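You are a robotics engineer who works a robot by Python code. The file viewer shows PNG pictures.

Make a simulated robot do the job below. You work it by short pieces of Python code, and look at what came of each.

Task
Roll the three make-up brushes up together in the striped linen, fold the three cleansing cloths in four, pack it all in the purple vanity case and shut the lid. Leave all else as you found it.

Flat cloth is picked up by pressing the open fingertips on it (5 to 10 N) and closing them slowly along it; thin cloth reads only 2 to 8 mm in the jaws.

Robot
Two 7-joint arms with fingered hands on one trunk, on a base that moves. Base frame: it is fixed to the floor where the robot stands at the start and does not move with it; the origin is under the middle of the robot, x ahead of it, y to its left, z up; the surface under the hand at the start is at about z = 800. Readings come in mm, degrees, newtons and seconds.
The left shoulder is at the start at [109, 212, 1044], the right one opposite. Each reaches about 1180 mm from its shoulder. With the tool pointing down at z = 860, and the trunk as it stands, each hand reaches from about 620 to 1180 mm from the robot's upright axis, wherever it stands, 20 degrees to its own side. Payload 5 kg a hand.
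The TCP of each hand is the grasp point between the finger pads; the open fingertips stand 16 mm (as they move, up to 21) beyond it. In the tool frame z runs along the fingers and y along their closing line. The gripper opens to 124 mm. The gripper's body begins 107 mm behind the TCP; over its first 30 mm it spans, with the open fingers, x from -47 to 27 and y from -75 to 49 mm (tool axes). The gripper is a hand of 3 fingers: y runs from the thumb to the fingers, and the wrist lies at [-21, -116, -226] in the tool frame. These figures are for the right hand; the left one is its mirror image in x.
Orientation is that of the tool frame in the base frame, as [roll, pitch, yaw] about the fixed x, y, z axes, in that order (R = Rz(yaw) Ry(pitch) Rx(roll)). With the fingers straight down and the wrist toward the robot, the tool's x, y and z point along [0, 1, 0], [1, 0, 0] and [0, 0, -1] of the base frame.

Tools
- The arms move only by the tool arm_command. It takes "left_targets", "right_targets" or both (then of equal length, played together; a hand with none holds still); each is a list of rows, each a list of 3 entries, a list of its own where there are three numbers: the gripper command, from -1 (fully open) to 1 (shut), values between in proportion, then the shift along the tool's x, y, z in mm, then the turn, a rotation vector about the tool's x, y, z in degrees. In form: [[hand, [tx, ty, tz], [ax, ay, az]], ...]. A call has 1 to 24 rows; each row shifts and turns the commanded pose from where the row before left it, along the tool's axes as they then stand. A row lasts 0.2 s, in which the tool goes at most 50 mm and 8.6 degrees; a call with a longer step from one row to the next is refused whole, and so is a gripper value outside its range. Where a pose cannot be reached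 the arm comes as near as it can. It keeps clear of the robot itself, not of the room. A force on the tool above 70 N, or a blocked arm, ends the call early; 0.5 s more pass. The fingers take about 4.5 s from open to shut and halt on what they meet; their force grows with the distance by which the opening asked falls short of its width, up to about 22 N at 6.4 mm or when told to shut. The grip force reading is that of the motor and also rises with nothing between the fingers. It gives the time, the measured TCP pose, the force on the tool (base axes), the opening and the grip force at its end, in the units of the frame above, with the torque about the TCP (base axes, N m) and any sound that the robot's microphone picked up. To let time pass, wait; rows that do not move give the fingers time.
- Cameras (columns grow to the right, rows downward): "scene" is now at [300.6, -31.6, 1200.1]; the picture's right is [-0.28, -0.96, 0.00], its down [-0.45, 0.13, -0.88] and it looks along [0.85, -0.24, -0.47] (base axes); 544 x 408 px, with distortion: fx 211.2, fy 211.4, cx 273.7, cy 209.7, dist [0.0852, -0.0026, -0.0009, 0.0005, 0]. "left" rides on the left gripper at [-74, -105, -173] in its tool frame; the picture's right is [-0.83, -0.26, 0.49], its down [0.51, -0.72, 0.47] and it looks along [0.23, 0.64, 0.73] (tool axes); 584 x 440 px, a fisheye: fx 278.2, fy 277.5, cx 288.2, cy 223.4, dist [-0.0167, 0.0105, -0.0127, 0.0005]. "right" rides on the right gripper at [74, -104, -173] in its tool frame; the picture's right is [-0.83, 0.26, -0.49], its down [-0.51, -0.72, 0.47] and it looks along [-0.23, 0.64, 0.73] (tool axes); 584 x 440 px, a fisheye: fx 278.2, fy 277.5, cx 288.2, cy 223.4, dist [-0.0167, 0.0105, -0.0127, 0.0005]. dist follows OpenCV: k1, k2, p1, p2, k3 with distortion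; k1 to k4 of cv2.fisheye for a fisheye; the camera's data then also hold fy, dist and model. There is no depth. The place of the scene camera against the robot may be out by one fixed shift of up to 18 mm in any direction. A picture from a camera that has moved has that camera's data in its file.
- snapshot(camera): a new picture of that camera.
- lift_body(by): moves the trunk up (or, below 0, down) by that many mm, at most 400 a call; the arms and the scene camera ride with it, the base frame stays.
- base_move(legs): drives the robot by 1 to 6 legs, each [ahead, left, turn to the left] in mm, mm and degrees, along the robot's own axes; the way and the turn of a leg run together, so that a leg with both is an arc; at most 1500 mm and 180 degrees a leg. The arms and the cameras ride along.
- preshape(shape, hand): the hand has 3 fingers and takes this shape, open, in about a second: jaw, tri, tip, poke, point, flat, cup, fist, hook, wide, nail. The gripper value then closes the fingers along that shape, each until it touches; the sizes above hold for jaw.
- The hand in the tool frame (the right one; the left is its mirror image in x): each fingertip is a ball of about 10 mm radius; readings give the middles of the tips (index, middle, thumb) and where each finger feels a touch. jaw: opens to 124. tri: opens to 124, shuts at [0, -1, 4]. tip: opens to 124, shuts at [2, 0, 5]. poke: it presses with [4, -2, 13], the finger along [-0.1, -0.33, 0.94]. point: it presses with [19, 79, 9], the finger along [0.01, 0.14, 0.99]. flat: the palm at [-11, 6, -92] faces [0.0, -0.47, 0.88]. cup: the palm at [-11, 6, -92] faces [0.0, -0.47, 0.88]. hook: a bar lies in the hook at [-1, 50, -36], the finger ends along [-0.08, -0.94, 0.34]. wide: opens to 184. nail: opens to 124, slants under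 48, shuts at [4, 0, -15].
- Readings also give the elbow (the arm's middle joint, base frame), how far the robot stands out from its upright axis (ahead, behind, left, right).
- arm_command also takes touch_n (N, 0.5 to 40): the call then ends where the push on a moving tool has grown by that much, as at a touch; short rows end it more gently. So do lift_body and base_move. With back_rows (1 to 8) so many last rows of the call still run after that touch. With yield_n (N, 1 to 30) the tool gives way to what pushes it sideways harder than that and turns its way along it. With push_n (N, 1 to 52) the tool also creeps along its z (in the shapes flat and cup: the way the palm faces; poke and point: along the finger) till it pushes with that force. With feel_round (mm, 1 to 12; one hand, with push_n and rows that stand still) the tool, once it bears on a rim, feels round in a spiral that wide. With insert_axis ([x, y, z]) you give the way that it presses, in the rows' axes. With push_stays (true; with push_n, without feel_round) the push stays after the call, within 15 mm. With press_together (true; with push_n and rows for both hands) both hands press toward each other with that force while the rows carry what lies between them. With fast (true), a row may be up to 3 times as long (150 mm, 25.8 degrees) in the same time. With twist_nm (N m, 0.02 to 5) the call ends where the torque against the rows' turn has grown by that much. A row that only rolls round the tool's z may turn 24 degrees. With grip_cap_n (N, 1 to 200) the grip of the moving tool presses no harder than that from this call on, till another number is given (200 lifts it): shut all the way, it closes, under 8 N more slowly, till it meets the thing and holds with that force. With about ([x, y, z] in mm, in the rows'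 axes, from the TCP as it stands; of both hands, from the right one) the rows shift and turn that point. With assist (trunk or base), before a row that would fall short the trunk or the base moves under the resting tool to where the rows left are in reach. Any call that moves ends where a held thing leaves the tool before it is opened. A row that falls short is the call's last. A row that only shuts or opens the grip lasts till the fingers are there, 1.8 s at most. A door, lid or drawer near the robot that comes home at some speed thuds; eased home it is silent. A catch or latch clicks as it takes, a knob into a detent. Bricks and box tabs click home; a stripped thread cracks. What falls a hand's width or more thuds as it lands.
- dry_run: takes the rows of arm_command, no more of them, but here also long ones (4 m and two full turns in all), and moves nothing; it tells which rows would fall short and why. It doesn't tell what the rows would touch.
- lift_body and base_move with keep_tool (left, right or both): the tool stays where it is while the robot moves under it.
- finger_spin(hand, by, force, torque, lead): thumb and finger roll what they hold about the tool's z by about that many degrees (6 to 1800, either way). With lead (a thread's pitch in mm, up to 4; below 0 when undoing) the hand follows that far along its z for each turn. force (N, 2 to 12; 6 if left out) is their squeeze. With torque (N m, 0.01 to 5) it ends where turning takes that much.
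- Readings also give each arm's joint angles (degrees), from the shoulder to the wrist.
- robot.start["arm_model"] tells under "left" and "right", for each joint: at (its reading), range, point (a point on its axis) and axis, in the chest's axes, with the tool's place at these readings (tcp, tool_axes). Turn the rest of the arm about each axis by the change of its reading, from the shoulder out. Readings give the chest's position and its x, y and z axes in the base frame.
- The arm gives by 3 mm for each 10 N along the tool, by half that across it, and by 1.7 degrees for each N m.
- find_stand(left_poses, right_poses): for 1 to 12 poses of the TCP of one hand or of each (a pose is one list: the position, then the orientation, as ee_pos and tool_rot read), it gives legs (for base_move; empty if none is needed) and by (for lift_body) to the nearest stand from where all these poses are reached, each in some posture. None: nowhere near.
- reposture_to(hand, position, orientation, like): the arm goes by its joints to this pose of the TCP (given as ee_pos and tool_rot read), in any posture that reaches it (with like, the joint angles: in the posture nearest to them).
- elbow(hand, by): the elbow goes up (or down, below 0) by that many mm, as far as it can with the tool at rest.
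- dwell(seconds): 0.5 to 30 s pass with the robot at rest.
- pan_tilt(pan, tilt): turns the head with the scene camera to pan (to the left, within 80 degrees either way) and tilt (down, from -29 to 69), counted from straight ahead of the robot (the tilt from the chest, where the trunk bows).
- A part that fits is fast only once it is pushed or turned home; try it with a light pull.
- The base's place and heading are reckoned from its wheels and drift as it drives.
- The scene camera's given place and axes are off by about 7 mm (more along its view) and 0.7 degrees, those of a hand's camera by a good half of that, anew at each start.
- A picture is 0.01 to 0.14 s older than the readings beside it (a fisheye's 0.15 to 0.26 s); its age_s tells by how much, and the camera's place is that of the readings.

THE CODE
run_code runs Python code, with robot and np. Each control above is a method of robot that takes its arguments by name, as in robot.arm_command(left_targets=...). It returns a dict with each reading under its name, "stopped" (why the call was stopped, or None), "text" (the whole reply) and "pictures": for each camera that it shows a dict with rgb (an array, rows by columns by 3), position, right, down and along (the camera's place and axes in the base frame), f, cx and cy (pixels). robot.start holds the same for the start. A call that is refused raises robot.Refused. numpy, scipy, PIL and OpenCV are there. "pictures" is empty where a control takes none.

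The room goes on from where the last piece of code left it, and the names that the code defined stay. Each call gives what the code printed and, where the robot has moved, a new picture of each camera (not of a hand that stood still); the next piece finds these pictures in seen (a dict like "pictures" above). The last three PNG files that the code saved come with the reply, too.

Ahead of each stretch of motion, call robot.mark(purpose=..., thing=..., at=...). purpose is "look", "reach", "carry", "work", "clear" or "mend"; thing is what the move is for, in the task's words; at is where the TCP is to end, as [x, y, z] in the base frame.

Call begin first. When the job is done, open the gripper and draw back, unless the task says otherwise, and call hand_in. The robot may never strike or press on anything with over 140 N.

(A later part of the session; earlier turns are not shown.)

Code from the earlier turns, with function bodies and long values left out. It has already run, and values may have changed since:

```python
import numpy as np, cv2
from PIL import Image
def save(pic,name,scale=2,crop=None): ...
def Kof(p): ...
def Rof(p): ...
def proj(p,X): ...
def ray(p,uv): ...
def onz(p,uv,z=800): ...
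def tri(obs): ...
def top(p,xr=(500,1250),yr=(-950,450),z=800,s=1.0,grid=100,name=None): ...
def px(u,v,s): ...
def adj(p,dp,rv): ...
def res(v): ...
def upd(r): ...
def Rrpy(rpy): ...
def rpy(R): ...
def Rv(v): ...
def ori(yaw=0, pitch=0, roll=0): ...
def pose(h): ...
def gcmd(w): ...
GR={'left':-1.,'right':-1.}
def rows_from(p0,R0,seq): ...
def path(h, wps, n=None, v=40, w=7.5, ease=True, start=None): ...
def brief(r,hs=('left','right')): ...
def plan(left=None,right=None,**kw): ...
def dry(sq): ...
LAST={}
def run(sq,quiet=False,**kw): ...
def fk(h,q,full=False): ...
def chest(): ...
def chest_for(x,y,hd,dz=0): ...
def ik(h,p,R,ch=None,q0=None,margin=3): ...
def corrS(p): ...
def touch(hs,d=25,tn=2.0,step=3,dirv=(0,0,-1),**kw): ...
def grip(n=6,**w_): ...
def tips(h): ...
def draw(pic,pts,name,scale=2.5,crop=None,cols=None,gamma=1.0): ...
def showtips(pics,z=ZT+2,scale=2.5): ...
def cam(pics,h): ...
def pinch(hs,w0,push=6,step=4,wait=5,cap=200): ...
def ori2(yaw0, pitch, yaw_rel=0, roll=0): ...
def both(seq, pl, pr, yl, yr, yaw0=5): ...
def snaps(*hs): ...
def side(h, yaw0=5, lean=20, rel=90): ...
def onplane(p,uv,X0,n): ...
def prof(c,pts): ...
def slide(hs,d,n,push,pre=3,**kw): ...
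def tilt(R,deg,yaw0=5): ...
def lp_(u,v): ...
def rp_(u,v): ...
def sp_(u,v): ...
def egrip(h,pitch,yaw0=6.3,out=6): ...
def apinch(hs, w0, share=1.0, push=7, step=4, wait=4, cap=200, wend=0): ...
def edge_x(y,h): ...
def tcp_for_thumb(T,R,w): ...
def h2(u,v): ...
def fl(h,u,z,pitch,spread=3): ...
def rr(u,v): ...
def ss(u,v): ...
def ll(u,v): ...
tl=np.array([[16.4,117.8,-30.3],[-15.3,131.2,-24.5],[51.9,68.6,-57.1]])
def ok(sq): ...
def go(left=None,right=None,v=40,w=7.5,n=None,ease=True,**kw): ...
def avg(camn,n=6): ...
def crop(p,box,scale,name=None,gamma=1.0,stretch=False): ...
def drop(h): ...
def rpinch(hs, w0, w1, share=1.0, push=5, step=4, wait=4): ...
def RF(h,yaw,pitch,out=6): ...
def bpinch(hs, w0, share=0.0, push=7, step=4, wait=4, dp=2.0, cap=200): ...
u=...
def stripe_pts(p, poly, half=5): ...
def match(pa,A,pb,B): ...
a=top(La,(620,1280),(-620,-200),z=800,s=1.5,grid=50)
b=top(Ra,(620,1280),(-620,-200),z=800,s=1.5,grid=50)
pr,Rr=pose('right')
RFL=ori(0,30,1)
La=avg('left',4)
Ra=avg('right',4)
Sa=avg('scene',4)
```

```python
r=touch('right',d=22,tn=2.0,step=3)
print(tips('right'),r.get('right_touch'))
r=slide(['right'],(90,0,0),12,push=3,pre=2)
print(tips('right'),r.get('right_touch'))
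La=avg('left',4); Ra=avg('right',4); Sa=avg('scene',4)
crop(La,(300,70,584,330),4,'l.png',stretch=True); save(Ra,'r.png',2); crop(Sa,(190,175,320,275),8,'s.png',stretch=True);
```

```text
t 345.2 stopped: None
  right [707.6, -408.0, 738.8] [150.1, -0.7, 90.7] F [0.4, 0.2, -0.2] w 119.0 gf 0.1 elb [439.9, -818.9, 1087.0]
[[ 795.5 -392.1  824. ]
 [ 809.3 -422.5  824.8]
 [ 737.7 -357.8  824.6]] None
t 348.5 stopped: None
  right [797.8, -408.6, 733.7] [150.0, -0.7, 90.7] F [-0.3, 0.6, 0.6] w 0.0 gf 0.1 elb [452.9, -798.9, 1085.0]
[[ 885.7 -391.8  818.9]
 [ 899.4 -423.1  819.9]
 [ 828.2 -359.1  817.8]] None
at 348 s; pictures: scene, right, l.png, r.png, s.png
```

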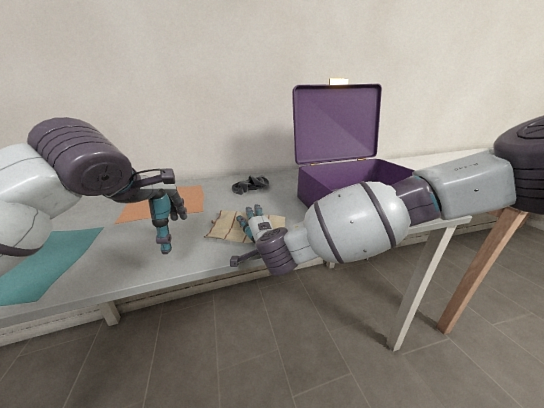

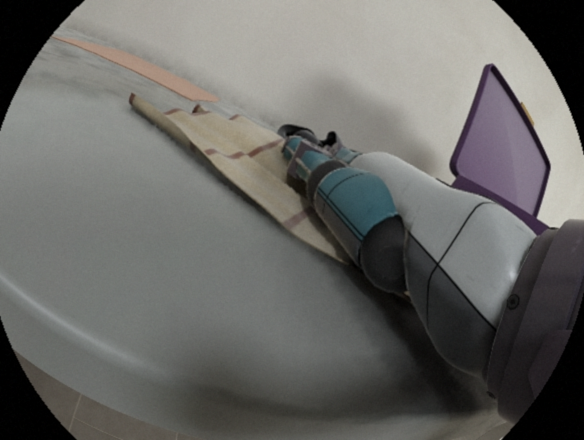

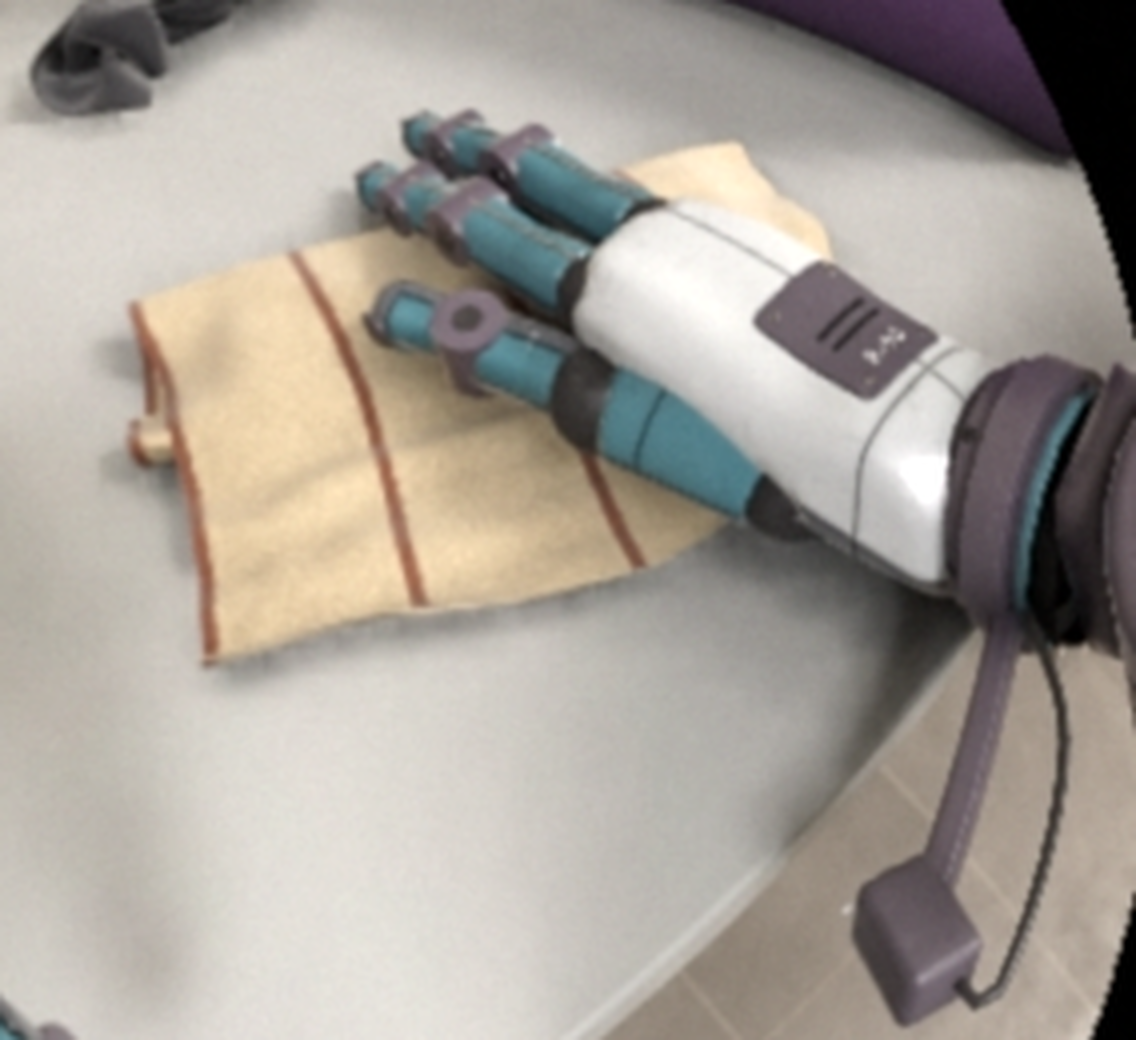

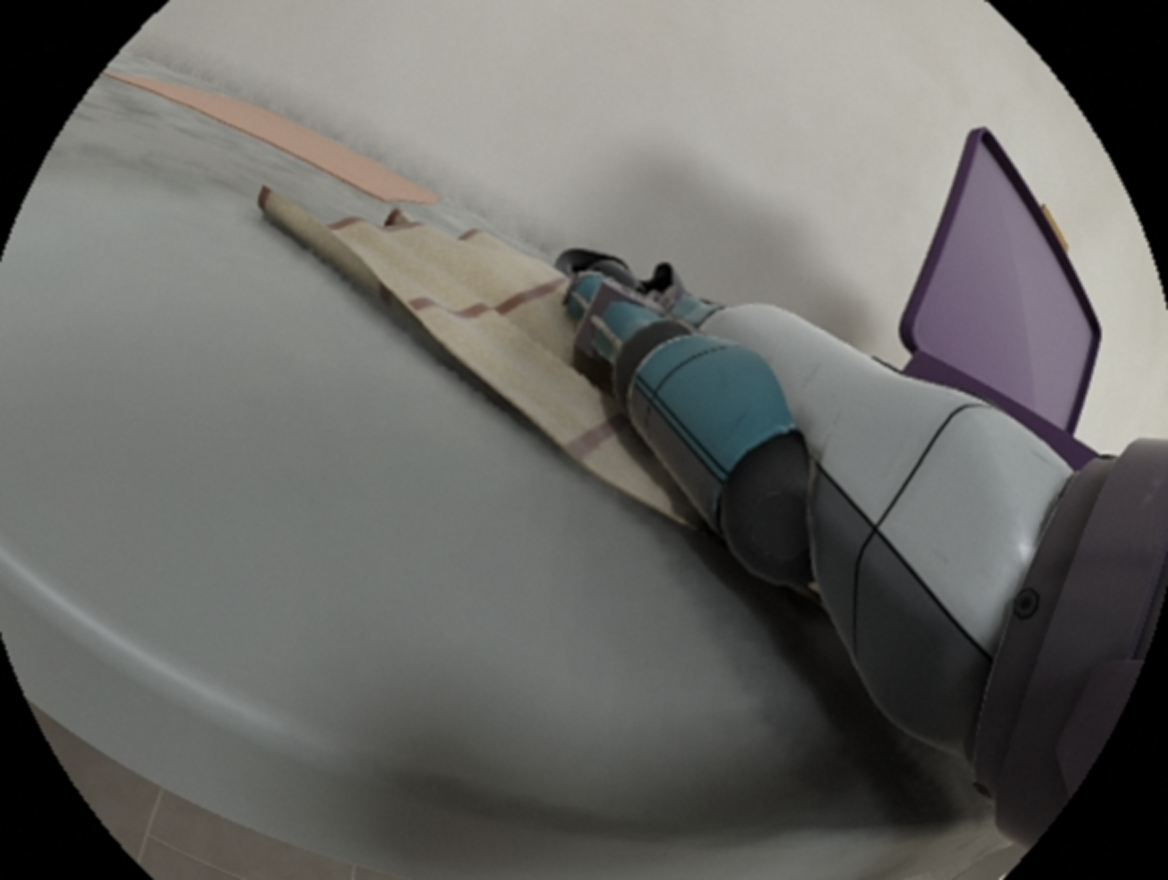

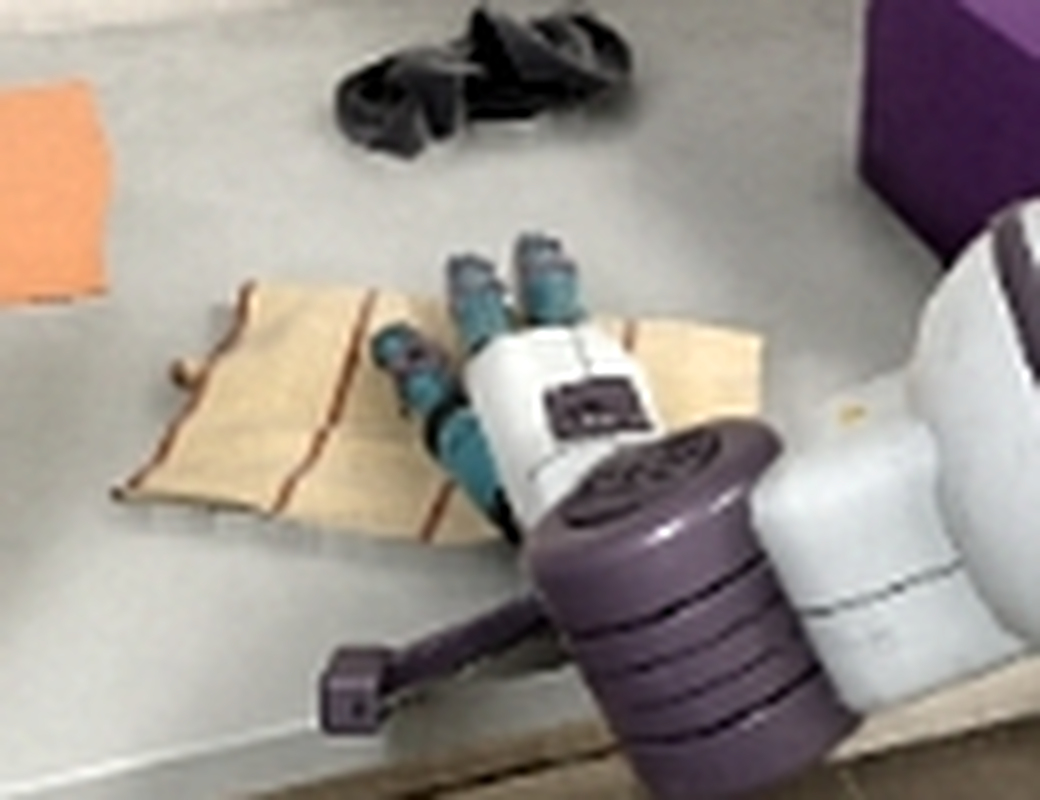

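```python
La=avg('left',10); Ra=avg('right',8); Sa=avg('scene',10)
a=top(La,(680,940),(-560,-220),z=806,s=3,grid=20,name='t.png')
crop(La,(320,120,440,250),8,'l.png',stretch=True,gamma=1.5)
crop(Ra,(120,85,360,275),5,'r.png',stretch=True)
for nm,a,b in [('tailL',(207/4+300,661/4+70),(264/2,188/2)),('farL',(134/4+300,303/4+70),(473/2,230/2)),('loopL',(133/4+300,430/4+70),(397/2,210/2)),('tail2',(420/4+300,603/4+70),(384/2,292/2)),('tail3',(641/4+300,567/4+70),(573/2,456/2))]:
    print(nm,tri([(La,np.array(a)),(Ra,np.array(b))]))
print(LAST['r']['text'])
```

```text
tailL (array([ 770.5, -254.5,  800.5]), [1.4, 1.4])
farL (array([ 914.1, -299.3,  806.8]), [4.3, 4.3])
loopL (array([ 860.8, -272.3,  802.7]), [3.8, 3.8])
tail2 (array([ 752.2, -309.9,  797.1]), [2.6, 2.6])
tail3 (array([ 726.5, -365.8,  794.3]), [2.0, 2.0])
t: 348.5
left_ee_pos: [714.7, -190.1, 872.5]
left_tool_rot: [176.1, 3.9, 86.5]
left_wrist_force: [-0.1, -0.1, -0.2]
left_ft_torque: [0.02, -0.01, 0.01]
left_gripper_width: 110.8
left_grip_force: 0.0
left_shape: jaw
left_fingertips: [[-8.8, 64.1, 3.8], [15.6, 64.0, 5.1], [-0.2, -66.7, 4.7]]
left_joint angles: [106.5, 40.1, -56.2, 110.3, 49.7, -85.0, 50.9]
left_elbow: [341.0, 180.9, 918.0]
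right_ee_pos: [797.8, -408.6, 733.7]
right_tool_rot: [150.0, -0.7, 90.7]
right_wrist_force: [-0.3, 0.6, 0.6]
right_ft_torque: [-0.01, -0.11, 0.0]
right_gripper_width: 0.0
right_grip_force: 0.1
right_shape: flat
right_fingertips: [[16.8, 118.8, -29.6], [-14.7, 131.0, -24.1], [50.1, 68.6, -56.8]]
right_joint angles: [-42.5, 141.0, 56.0, 110.6, 11.0, -66.1, 113.4]
right_elbow: [452.9, -798.9, 1085.0]
right joints allow a turn about the tool's z of: [50.0, -150.0]
trunk travel left (down, up): [-231.0, 332.0]
robot x, y, heading: [-88.1, -355.2, 5.0]
stands out: [990.0, 300.0, 590.0, 580.0]
chest position: [6.2, -347.5, 1055.1]
chest axes: [[0.7815, 0.0705, -0.62], [-0.0898, 0.996, 0.0], [0.6175, 0.0556, 0.7846]]
head pan, tilt: [-16.1, 27.8]
at 348 s; pictures: t.png, l.png, r.png
```

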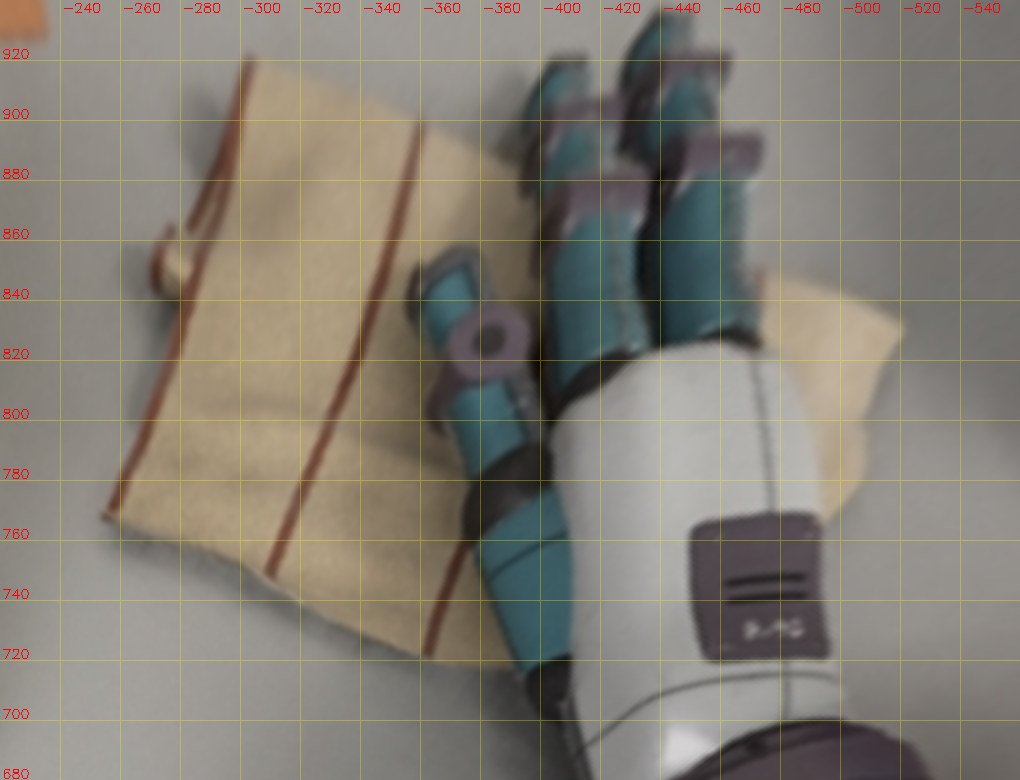

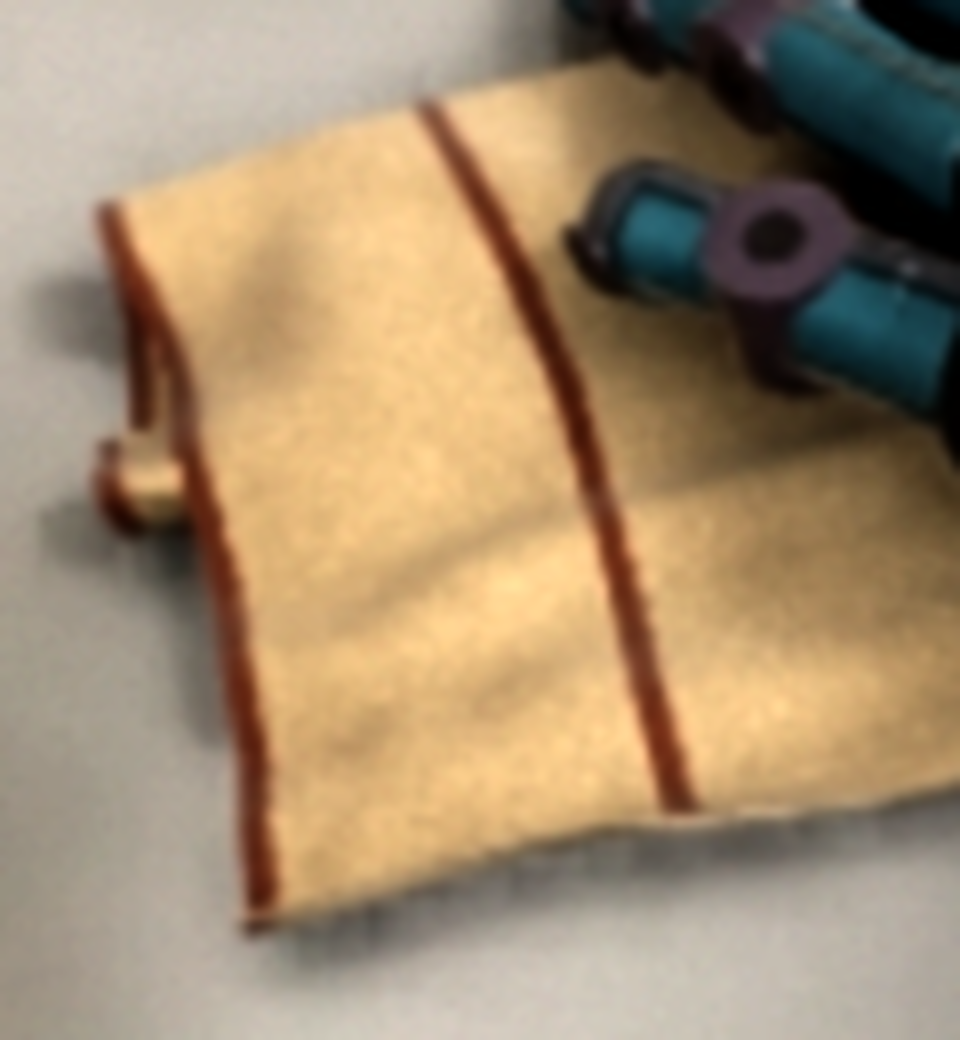

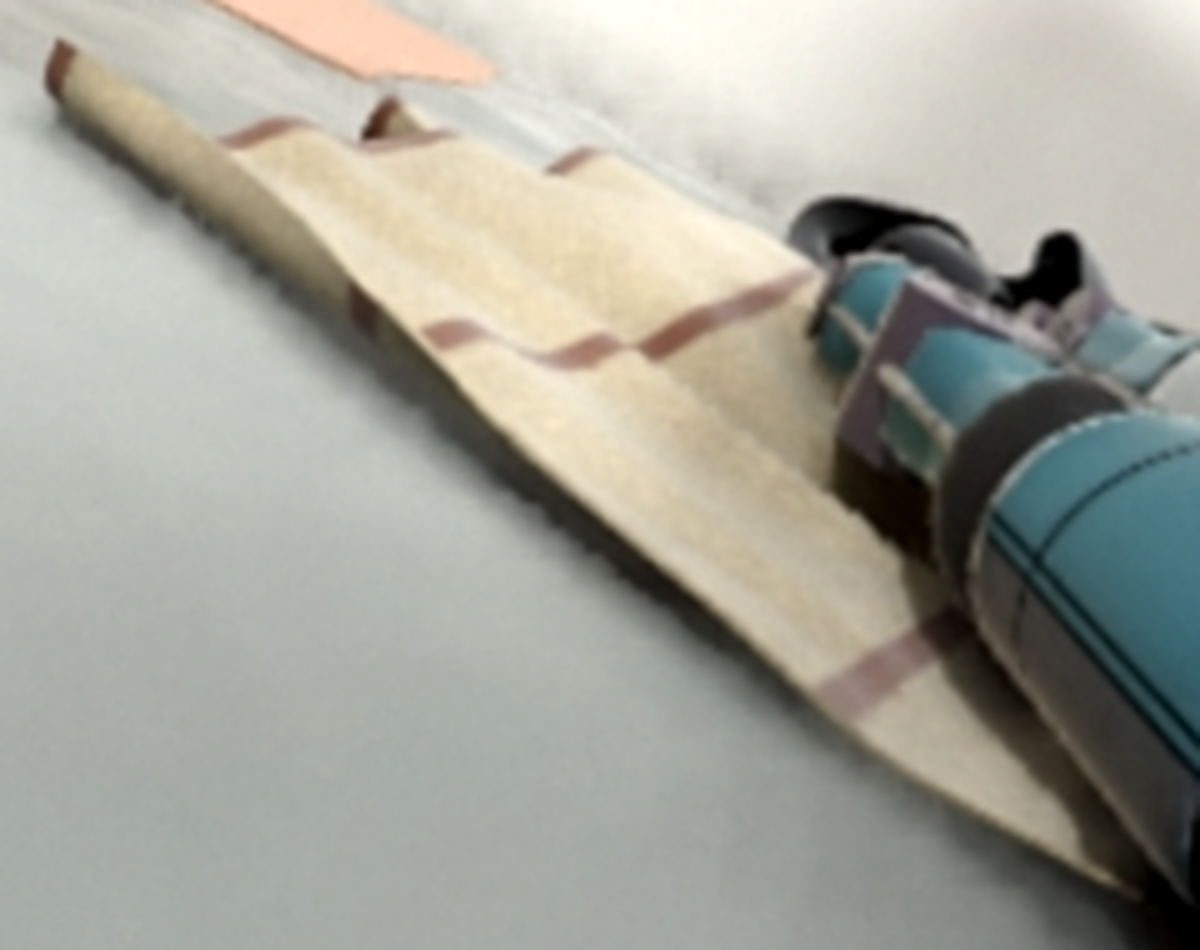

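```python
pr,Rr=pose('right')
robot.mark(purpose='mend',thing='striped linen with the brushes',at=[800,-490,880])
r=go(left=[((740,-200,885),RF('left',-8,3,5),gcmd(80)),((815,-245,890),RF('left',-20,1,6),gcmd(80))],right=[(pr+[0,0,45],Rr,-1),((795,-490,880),RF('right',-18,2,6),-1)],v=30)
r=upd(robot.preshape(shape='jaw',hand='right')); GR['right']=-1
La=avg('left',6); Ra=avg('right',6); Sa=avg('scene',6)
save(La,'l.png',2); save(Ra,'r.png',2)
a=top(La,(660,960),(-560,-220),z=806,s=2,grid=20); b=top(Ra,(660,960),(-560,-220),z=806,s=2,grid=20)
Image.fromarray(np.hstack([a,b])).save('t.png')
```

```text
t 350.7 stopped: None
  left [815.0, -244.7, 889.6] [179.1, 5.8, 70.0] F [-0.2, -0.2, 0.2] w 82.5 gf 0.1 elb [407.2, 103.1, 939.0]
  right [794.3, -489.8, 880.2] [177.9, -6.0, 72.1] F [-0.2, -0.6, -0.6] w 0.0 gf 0.0 elb [400.9, -842.0, 1182.0]
at 352 s; pictures: scene, right, left, l.png, r.png, t.png
```

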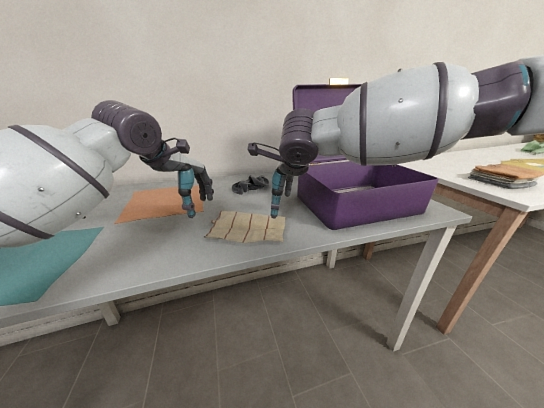

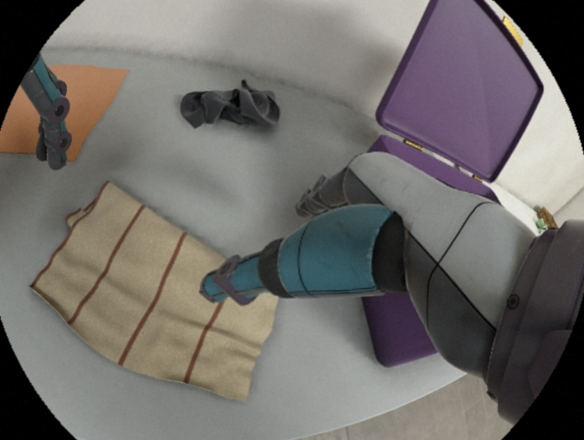

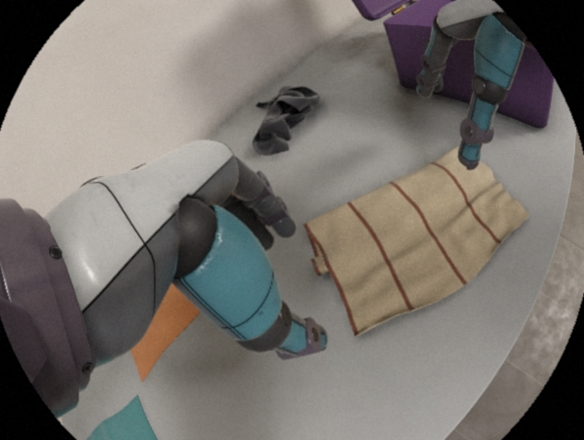

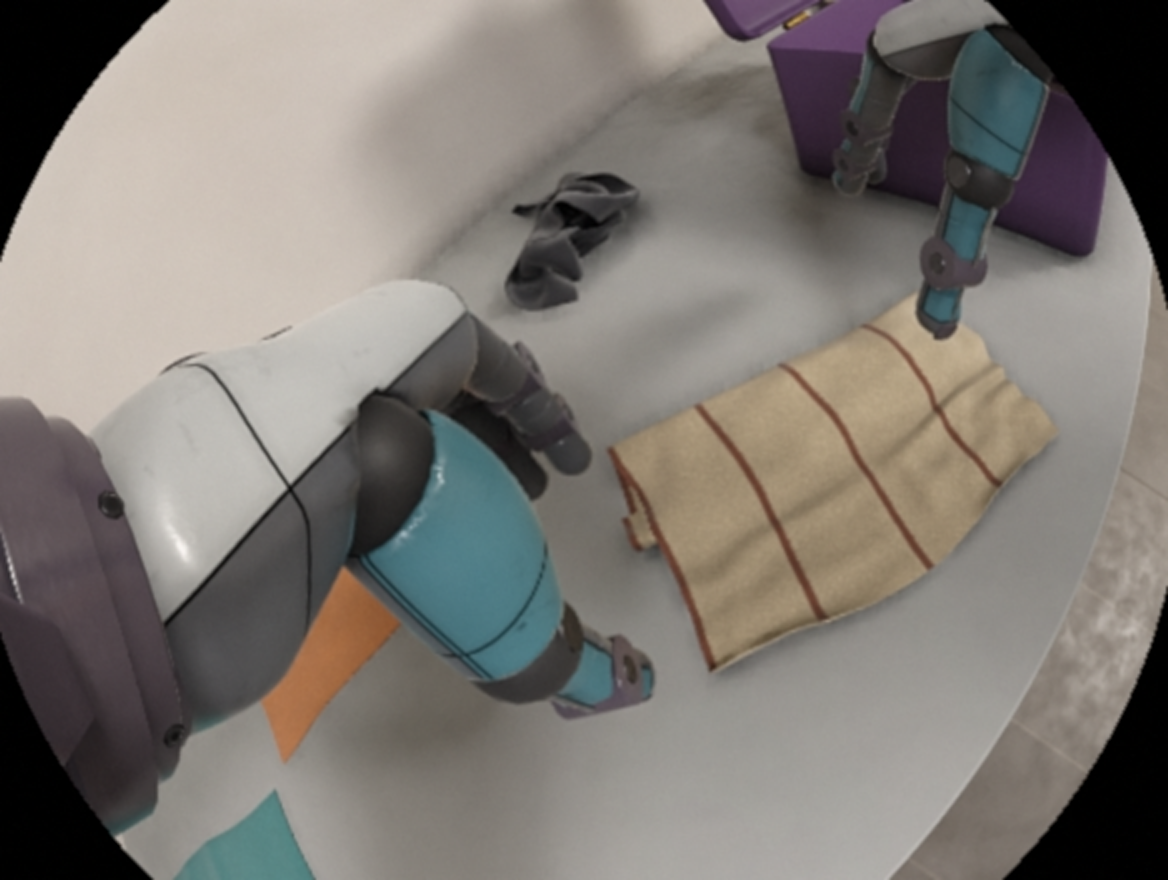

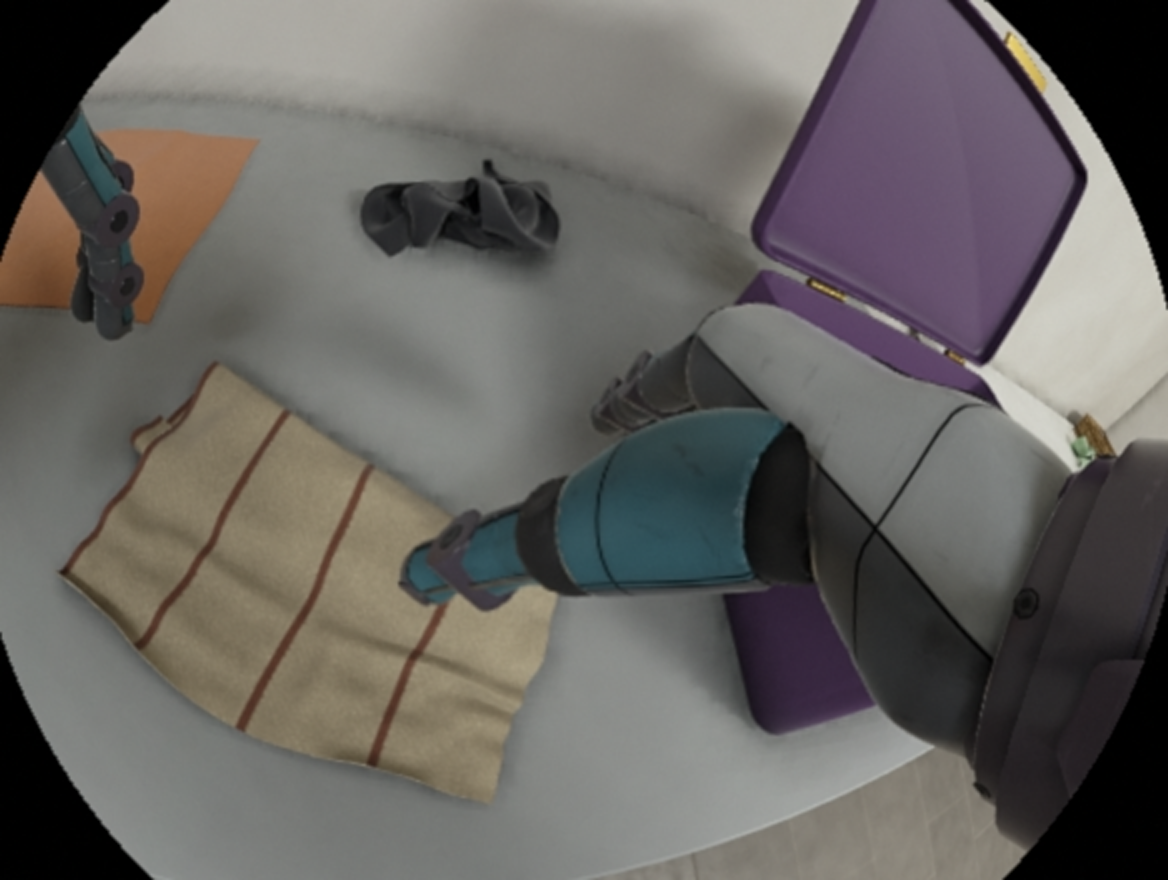

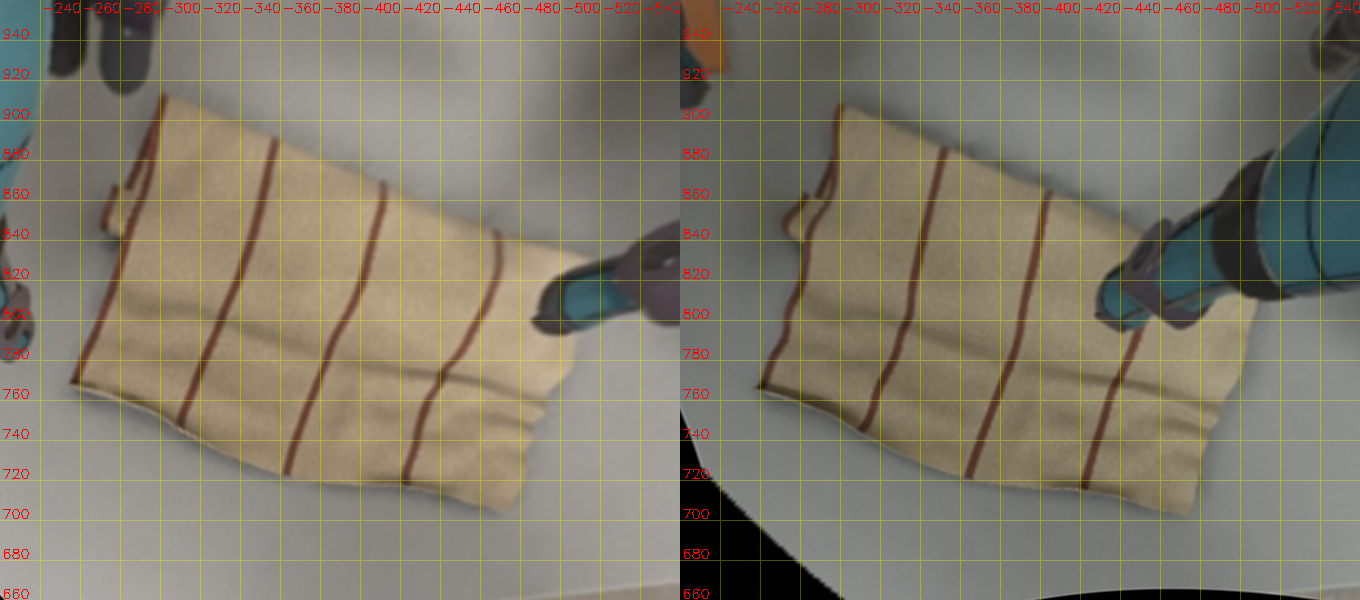

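```python
import matplotlib; matplotlib.use('Agg'); import matplotlib.pyplot as plt
fig,ax=plt.subplots(1,1,figsize=(11,4))
u=np.array([np.cos(np.radians(-21)),np.sin(np.radians(-21)),0])
for nm,la,ra in [('s2',[(699,406),(750,475),(780,530),(822,617)],[(288,411),(240,485),(205,552),(141,646)]),('s3',[(782,364),(832,415),(860,468),(930,567)],[(371,465),(335,545),(300,620),(241,728)]),('s4',[(865,325),(915,365),(938,410),(1000,484)],[(445,605),(412,660),(372,764)]),('s1',[(612,451),(645,505),(680,580),(712,665)],[(215,366),(180,418),(130,485),(65,572)])]:
    A=stripe_pts(Ra,ra,half=4); B=stripe_pts(La,la,half=4)
    M=match(Ra,A[::1],La,B); ax.plot(M@u,M[:,2],'.-',label=nm); print(nm,np.round(M[0]),np.round(M[-1]))
ax.legend(); ax.set_aspect('equal'); ax.grid(); fig.savefig('t.png',dpi=110)
crop(La,(295,210,355,290),12,'l.png',stretch=True)
crop(La,(410,130,540,260),7,'r.png',stretch=True,gamma=1.6);
```

```text
Traceback (most recent call last):
  File "code169", line 1, in <module>
    import matplotlib; matplotlib.use('Agg'); import matplotlib.pyplot as plt
    ^^^^^^^^^^^^^^^^^
ModuleNotFoundError: No module named 'matplotlib'
at 352 s; pictures: none, as the robot has not moved
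```

```python
def plot(curves,xr,zr,s=6,name='t.png'):
    W=int((xr[1]-xr[0])*s); H=int((zr[1]-zr[0])*s); im=np.full((H,W,3),255,np.uint8)
    for x in range(int(np.ceil(xr[0]/10)*10),xr[1],10):
        cv2.line(im,(int((x-xr[0])*s),0),(int((x-xr[0])*s),H),(225,225,225),1); cv2.putText(im,str(x),(int((x-xr[0])*s),12),0,0.4,(0,0,0),1)
    for z in range(int(np.ceil(zr[0]/10)*10),zr[1],10):
        cv2.line(im,(0,int((zr[1]-z)*s)),(W,int((zr[1]-z)*s)),(225,225,225),1); cv2.putText(im,str(z),(0,int((zr[1]-z)*s)),0,0.4,(0,0,0),1)
    cols=[(255,0,0),(0,150,0),(0,0,255),(200,0,200),(0,160,160),(0,0,0)]
    for c,col in zip(curves,cols):
        pts=np.array([[(x-xr[0])*s,(zr[1]-z)*s] for x,z in c],np.int32); cv2.polylines(im,[pts],False,col,2)
    Image.fromarray(im).save(name)
u=np.array([np.cos(np.radians(-21)),np.sin(np.radians(-21)),0]); cs=[]
for nm,la,ra in [('s1',[(612,451),(645,505),(680,580),(712,665)],[(215,366),(180,418),(130,485),(65,572)]),('s2',[(699,406),(750,475),(780,530),(822,617)],[(288,411),(240,485),(205,552),(141,646)]),('s3',[(782,364),(832,415),(860,468),(930,567)],[(371,465),(335,545),(300,620),(241,728)]),('s4',[(865,325),(915,365),(938,410),(1000,484)],[(445,605),(412,660),(372,764)])]:
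    A=stripe_pts(Ra,ra,half=4); B=stripe_pts(La,la,half=4)
    M=match(Ra,A[::1],La,B); cs.append(np.stack([M@u,M[:,2]],1)); print(nm,np.round(M[0]),np.round(M[-1]))
plot(cs,(780,970),(780,850))
crop(La,(295,210,355,290),12,'l.png',stretch=True)
crop(La,(410,130,540,260),7,'r.png',stretch=True,gamma=1.6);
```

```text
s1 [ 905. -300.  807.] [ 770. -258.  800.]
s2 [ 881. -354.  814.] [ 750. -311.  800.]
s3 [ 856. -404.  819.] [ 725. -364.  803.]
s4 [ 792. -449.  816.] [ 717. -422.  808.]
at 352 s; pictures: t.png, l.png, r.png
```

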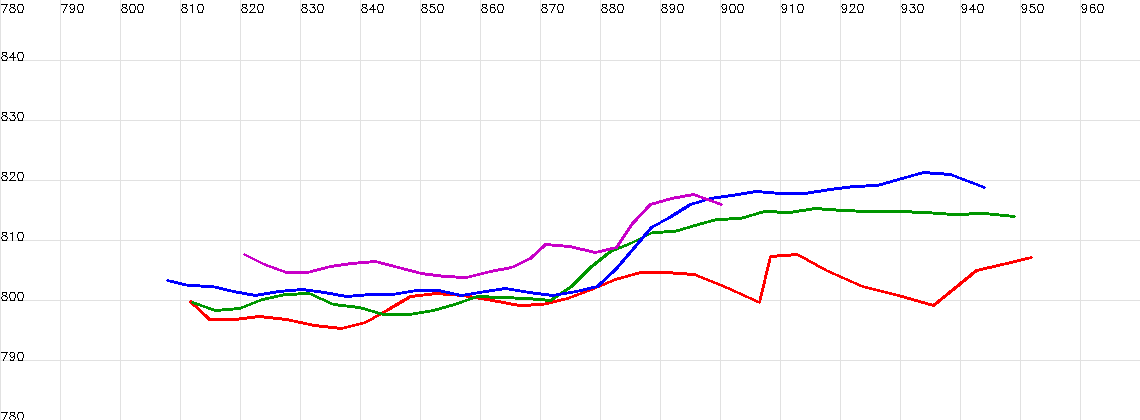

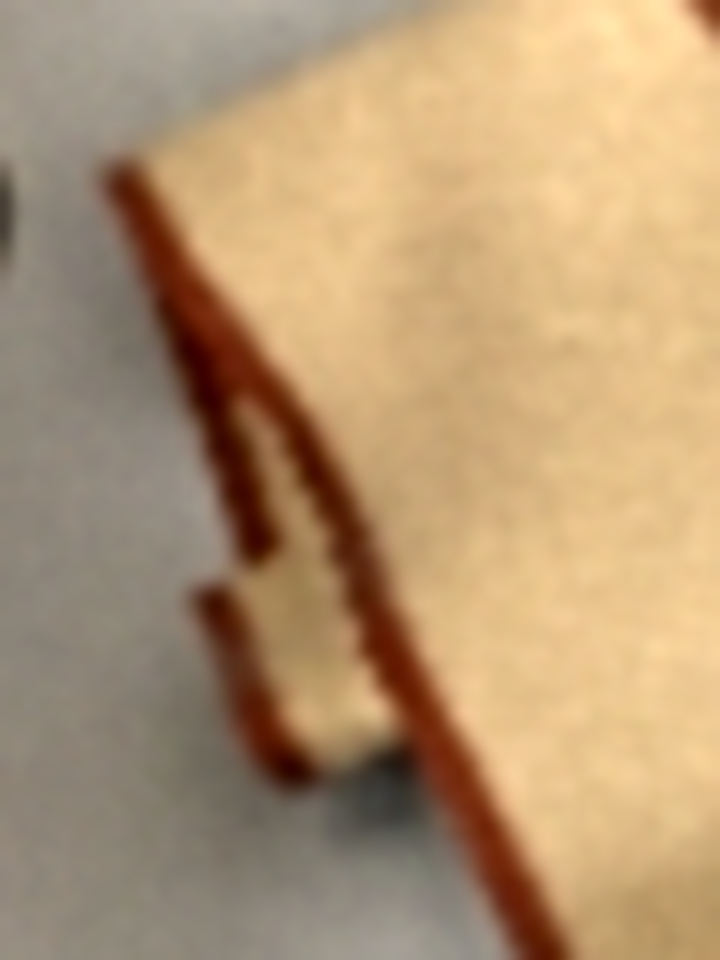

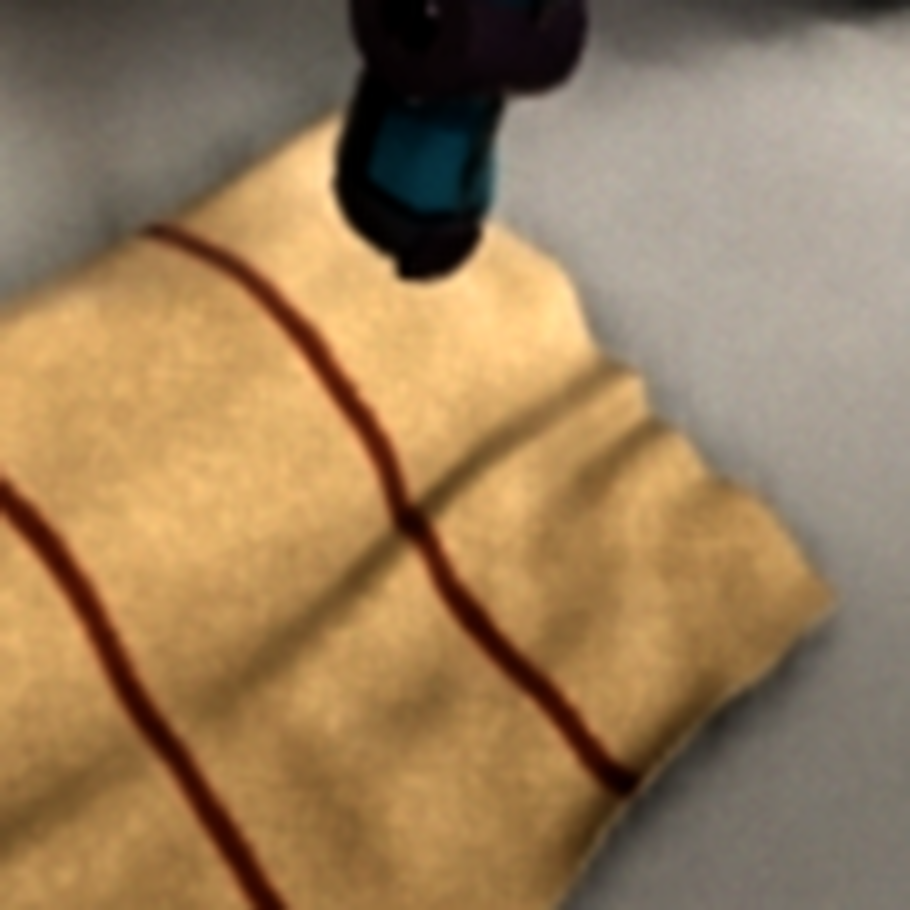

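```python
print(robot.start['arm_model']['left'])
for pit in (-35,-45,-55,-65):
    sq={'left':[(np.array([860,-300,930.]),RF('left',0,0,6),GR['left']),(np.array([750,-300,830.]),RF('left',0,pit,6),GR['left'])],'right':[(np.array([860,-500,930.]),RF('right',0,0,6),-1),(np.array([750,-500,830.]),RF('right',0,pit,6),-1)]}
    rw={h:rows_from(*pose(h),s) for h,s in sq.items()}
    print(pit,robot.dry_run(**{h+'_targets':x for h,x in rw.items()})['text'][:600])
```

```text
{'at': [128.86, 44.64, -66.41, 117.08, 66.27, -98.26, 65.61], 'range': [[-66.0, 170.0], [-23.0, 147.0], [-147.0, 147.0], [2.0, 144.0], [-164.0, 164.0], [-115.0, 115.0], [-172.0, 172.0]], 'point': [[20.0, 127.9, 0.0], [20.0, 211.7, 0.0], [99.5, 312.6, 64.1], [294.1, 524.4, 239.3], [311.7, 409.0, 326.6], [302.9, 138.6, 456.8], [356.0, 138.7, 442.5]], 'axis': [[0.0, -1.0, 0.0], [-0.6274, 0.0, 0.7787], [-0.5541, -0.7026, -0.4464], [0.7939, -0.2847, -0.5372], [0.0293, 0.9005, -0.4339], [-0.2365, -0.4155, -0.8783], [-0.9653, -0.0024, 0.261]], 'slides': [False, False, False, False, False, False, False], 'tcp': [532.8, 117.7, 350.0], 'tool_axes': [[-0.003, 1.0, -0.0021], [0.7894, 0.0037, 0.6139], [0.6139, 0.0002, -0.7894]]}
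-35 every row is in reach
left fingertips at the last pose, as now bent (base frame): [[788.0, -309.0, 799.0], [786.0, -285.0, 797.0], [706.0, -300.0, 856.0]]
right fingertips at the last pose, as now bent (base frame): [[809.0, -491.0, 786.0], [809.0, -516.0, 780.0], [695.0, -489.0, 864.0]]
-45 every row is in reach
left fingertips at the last pose, as now bent (base frame): [[782.0, -309.0, 793.0], [780.0, -285.0, 791.0], [711.0, -300.0, 863.0]]
right fingertips at the last pose, as now bent (base frame): [[800.0, -491.0, 776.0], [800.0, -515.0, 770.0], [701.0, -489.0, 873.0]]
-55 every row is in reach
left fingertips at the last pose, as now bent (base frame): [[775.0, -309.0, 788.0], [773.0, -285.0, 786.0], [717.0, -300.0, 870.0]]
right fingertips at the last pose, as now bent (base frame): [[790.0, -491.0, 768.0], [789.0, -515.0, 762.0], [710.0, -489.0, 880.0]]
-65 right hand would fall short: row 2 (row 2: joint 2 at its end (1 is at the shoulder); short by 34.0 mm and 15.0 degrees; another posture of the arm reaches the last pose; with assist the robot looks for a place from which the rows are in reach)
left fingertips at the last pose, as now bent (base frame): [[767.0, -309.0, 784.0], [765.0, -285.0, 783.0], [725.0, -300.0, 875.0]]
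right fingertips at the last pose, as now bent (base frame): [[779.0, -491.0, 762.0], [776.0, -515.0, 757.0], [719.0, -489.0, 887.0]]
at 352 s; pictures: scene
```

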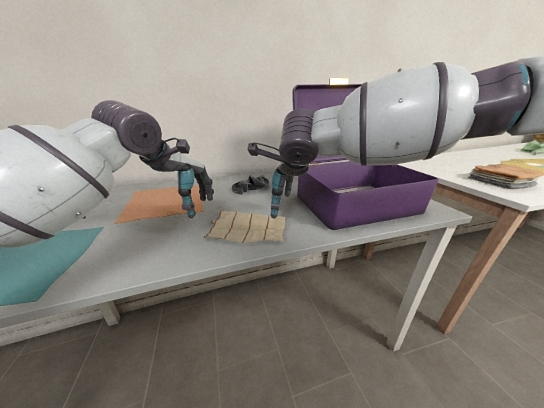

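```python
v_=np.array([-u[1],u[0],0])
def UV(a,b,z): return a*u+b*v_+np.array([0,0,z])
RL5=RF('left',-21,2,3); RR5=RF('right',-21,0.5,3)
robot.mark(purpose='reach',thing='striped linen with the brushes',at=UV(920,-174,813).tolist())
r=go(left=[(UV(895,40,870),RL5,gcmd(54)),(UV(903,26,842),RL5,gcmd(54))],right=[(UV(920,-176,865),RR5,gcmd(84)),(UV(920,-174,842),RR5,gcmd(84))],n=8)
La=avg('left',5); Ra=avg('right',5)
D=np.vstack([drop('left'),drop('right')]); D[:,2]=799
print(np.round(np.c_[D@u,D@v_]))
draw(La,D,'l.png',2); draw(Ra,D,'r.png',2)
```

```text
t 353.6 stopped: None
  left [852.5, -299.6, 841.6] [178.0, 3.2, 68.9] F [-0.1, -0.1, 0.0] w 54.3 gf 0.1 elb [428.9, 51.8, 927.1]
  right [797.1, -492.6, 841.7] [179.5, -3.0, 69.0] F [0.0, 0.0, -0.3] w 84.8 gf 0.1 elb [417.1, -824.0, 1174.9]
[[ 940.   17.]
 [ 939.   41.]
 [ 865.   26.]
 [ 972. -167.]
 [ 972. -189.]
 [ 868. -174.]]
at 354 s; pictures: scene, right, left, l.png, r.png
```

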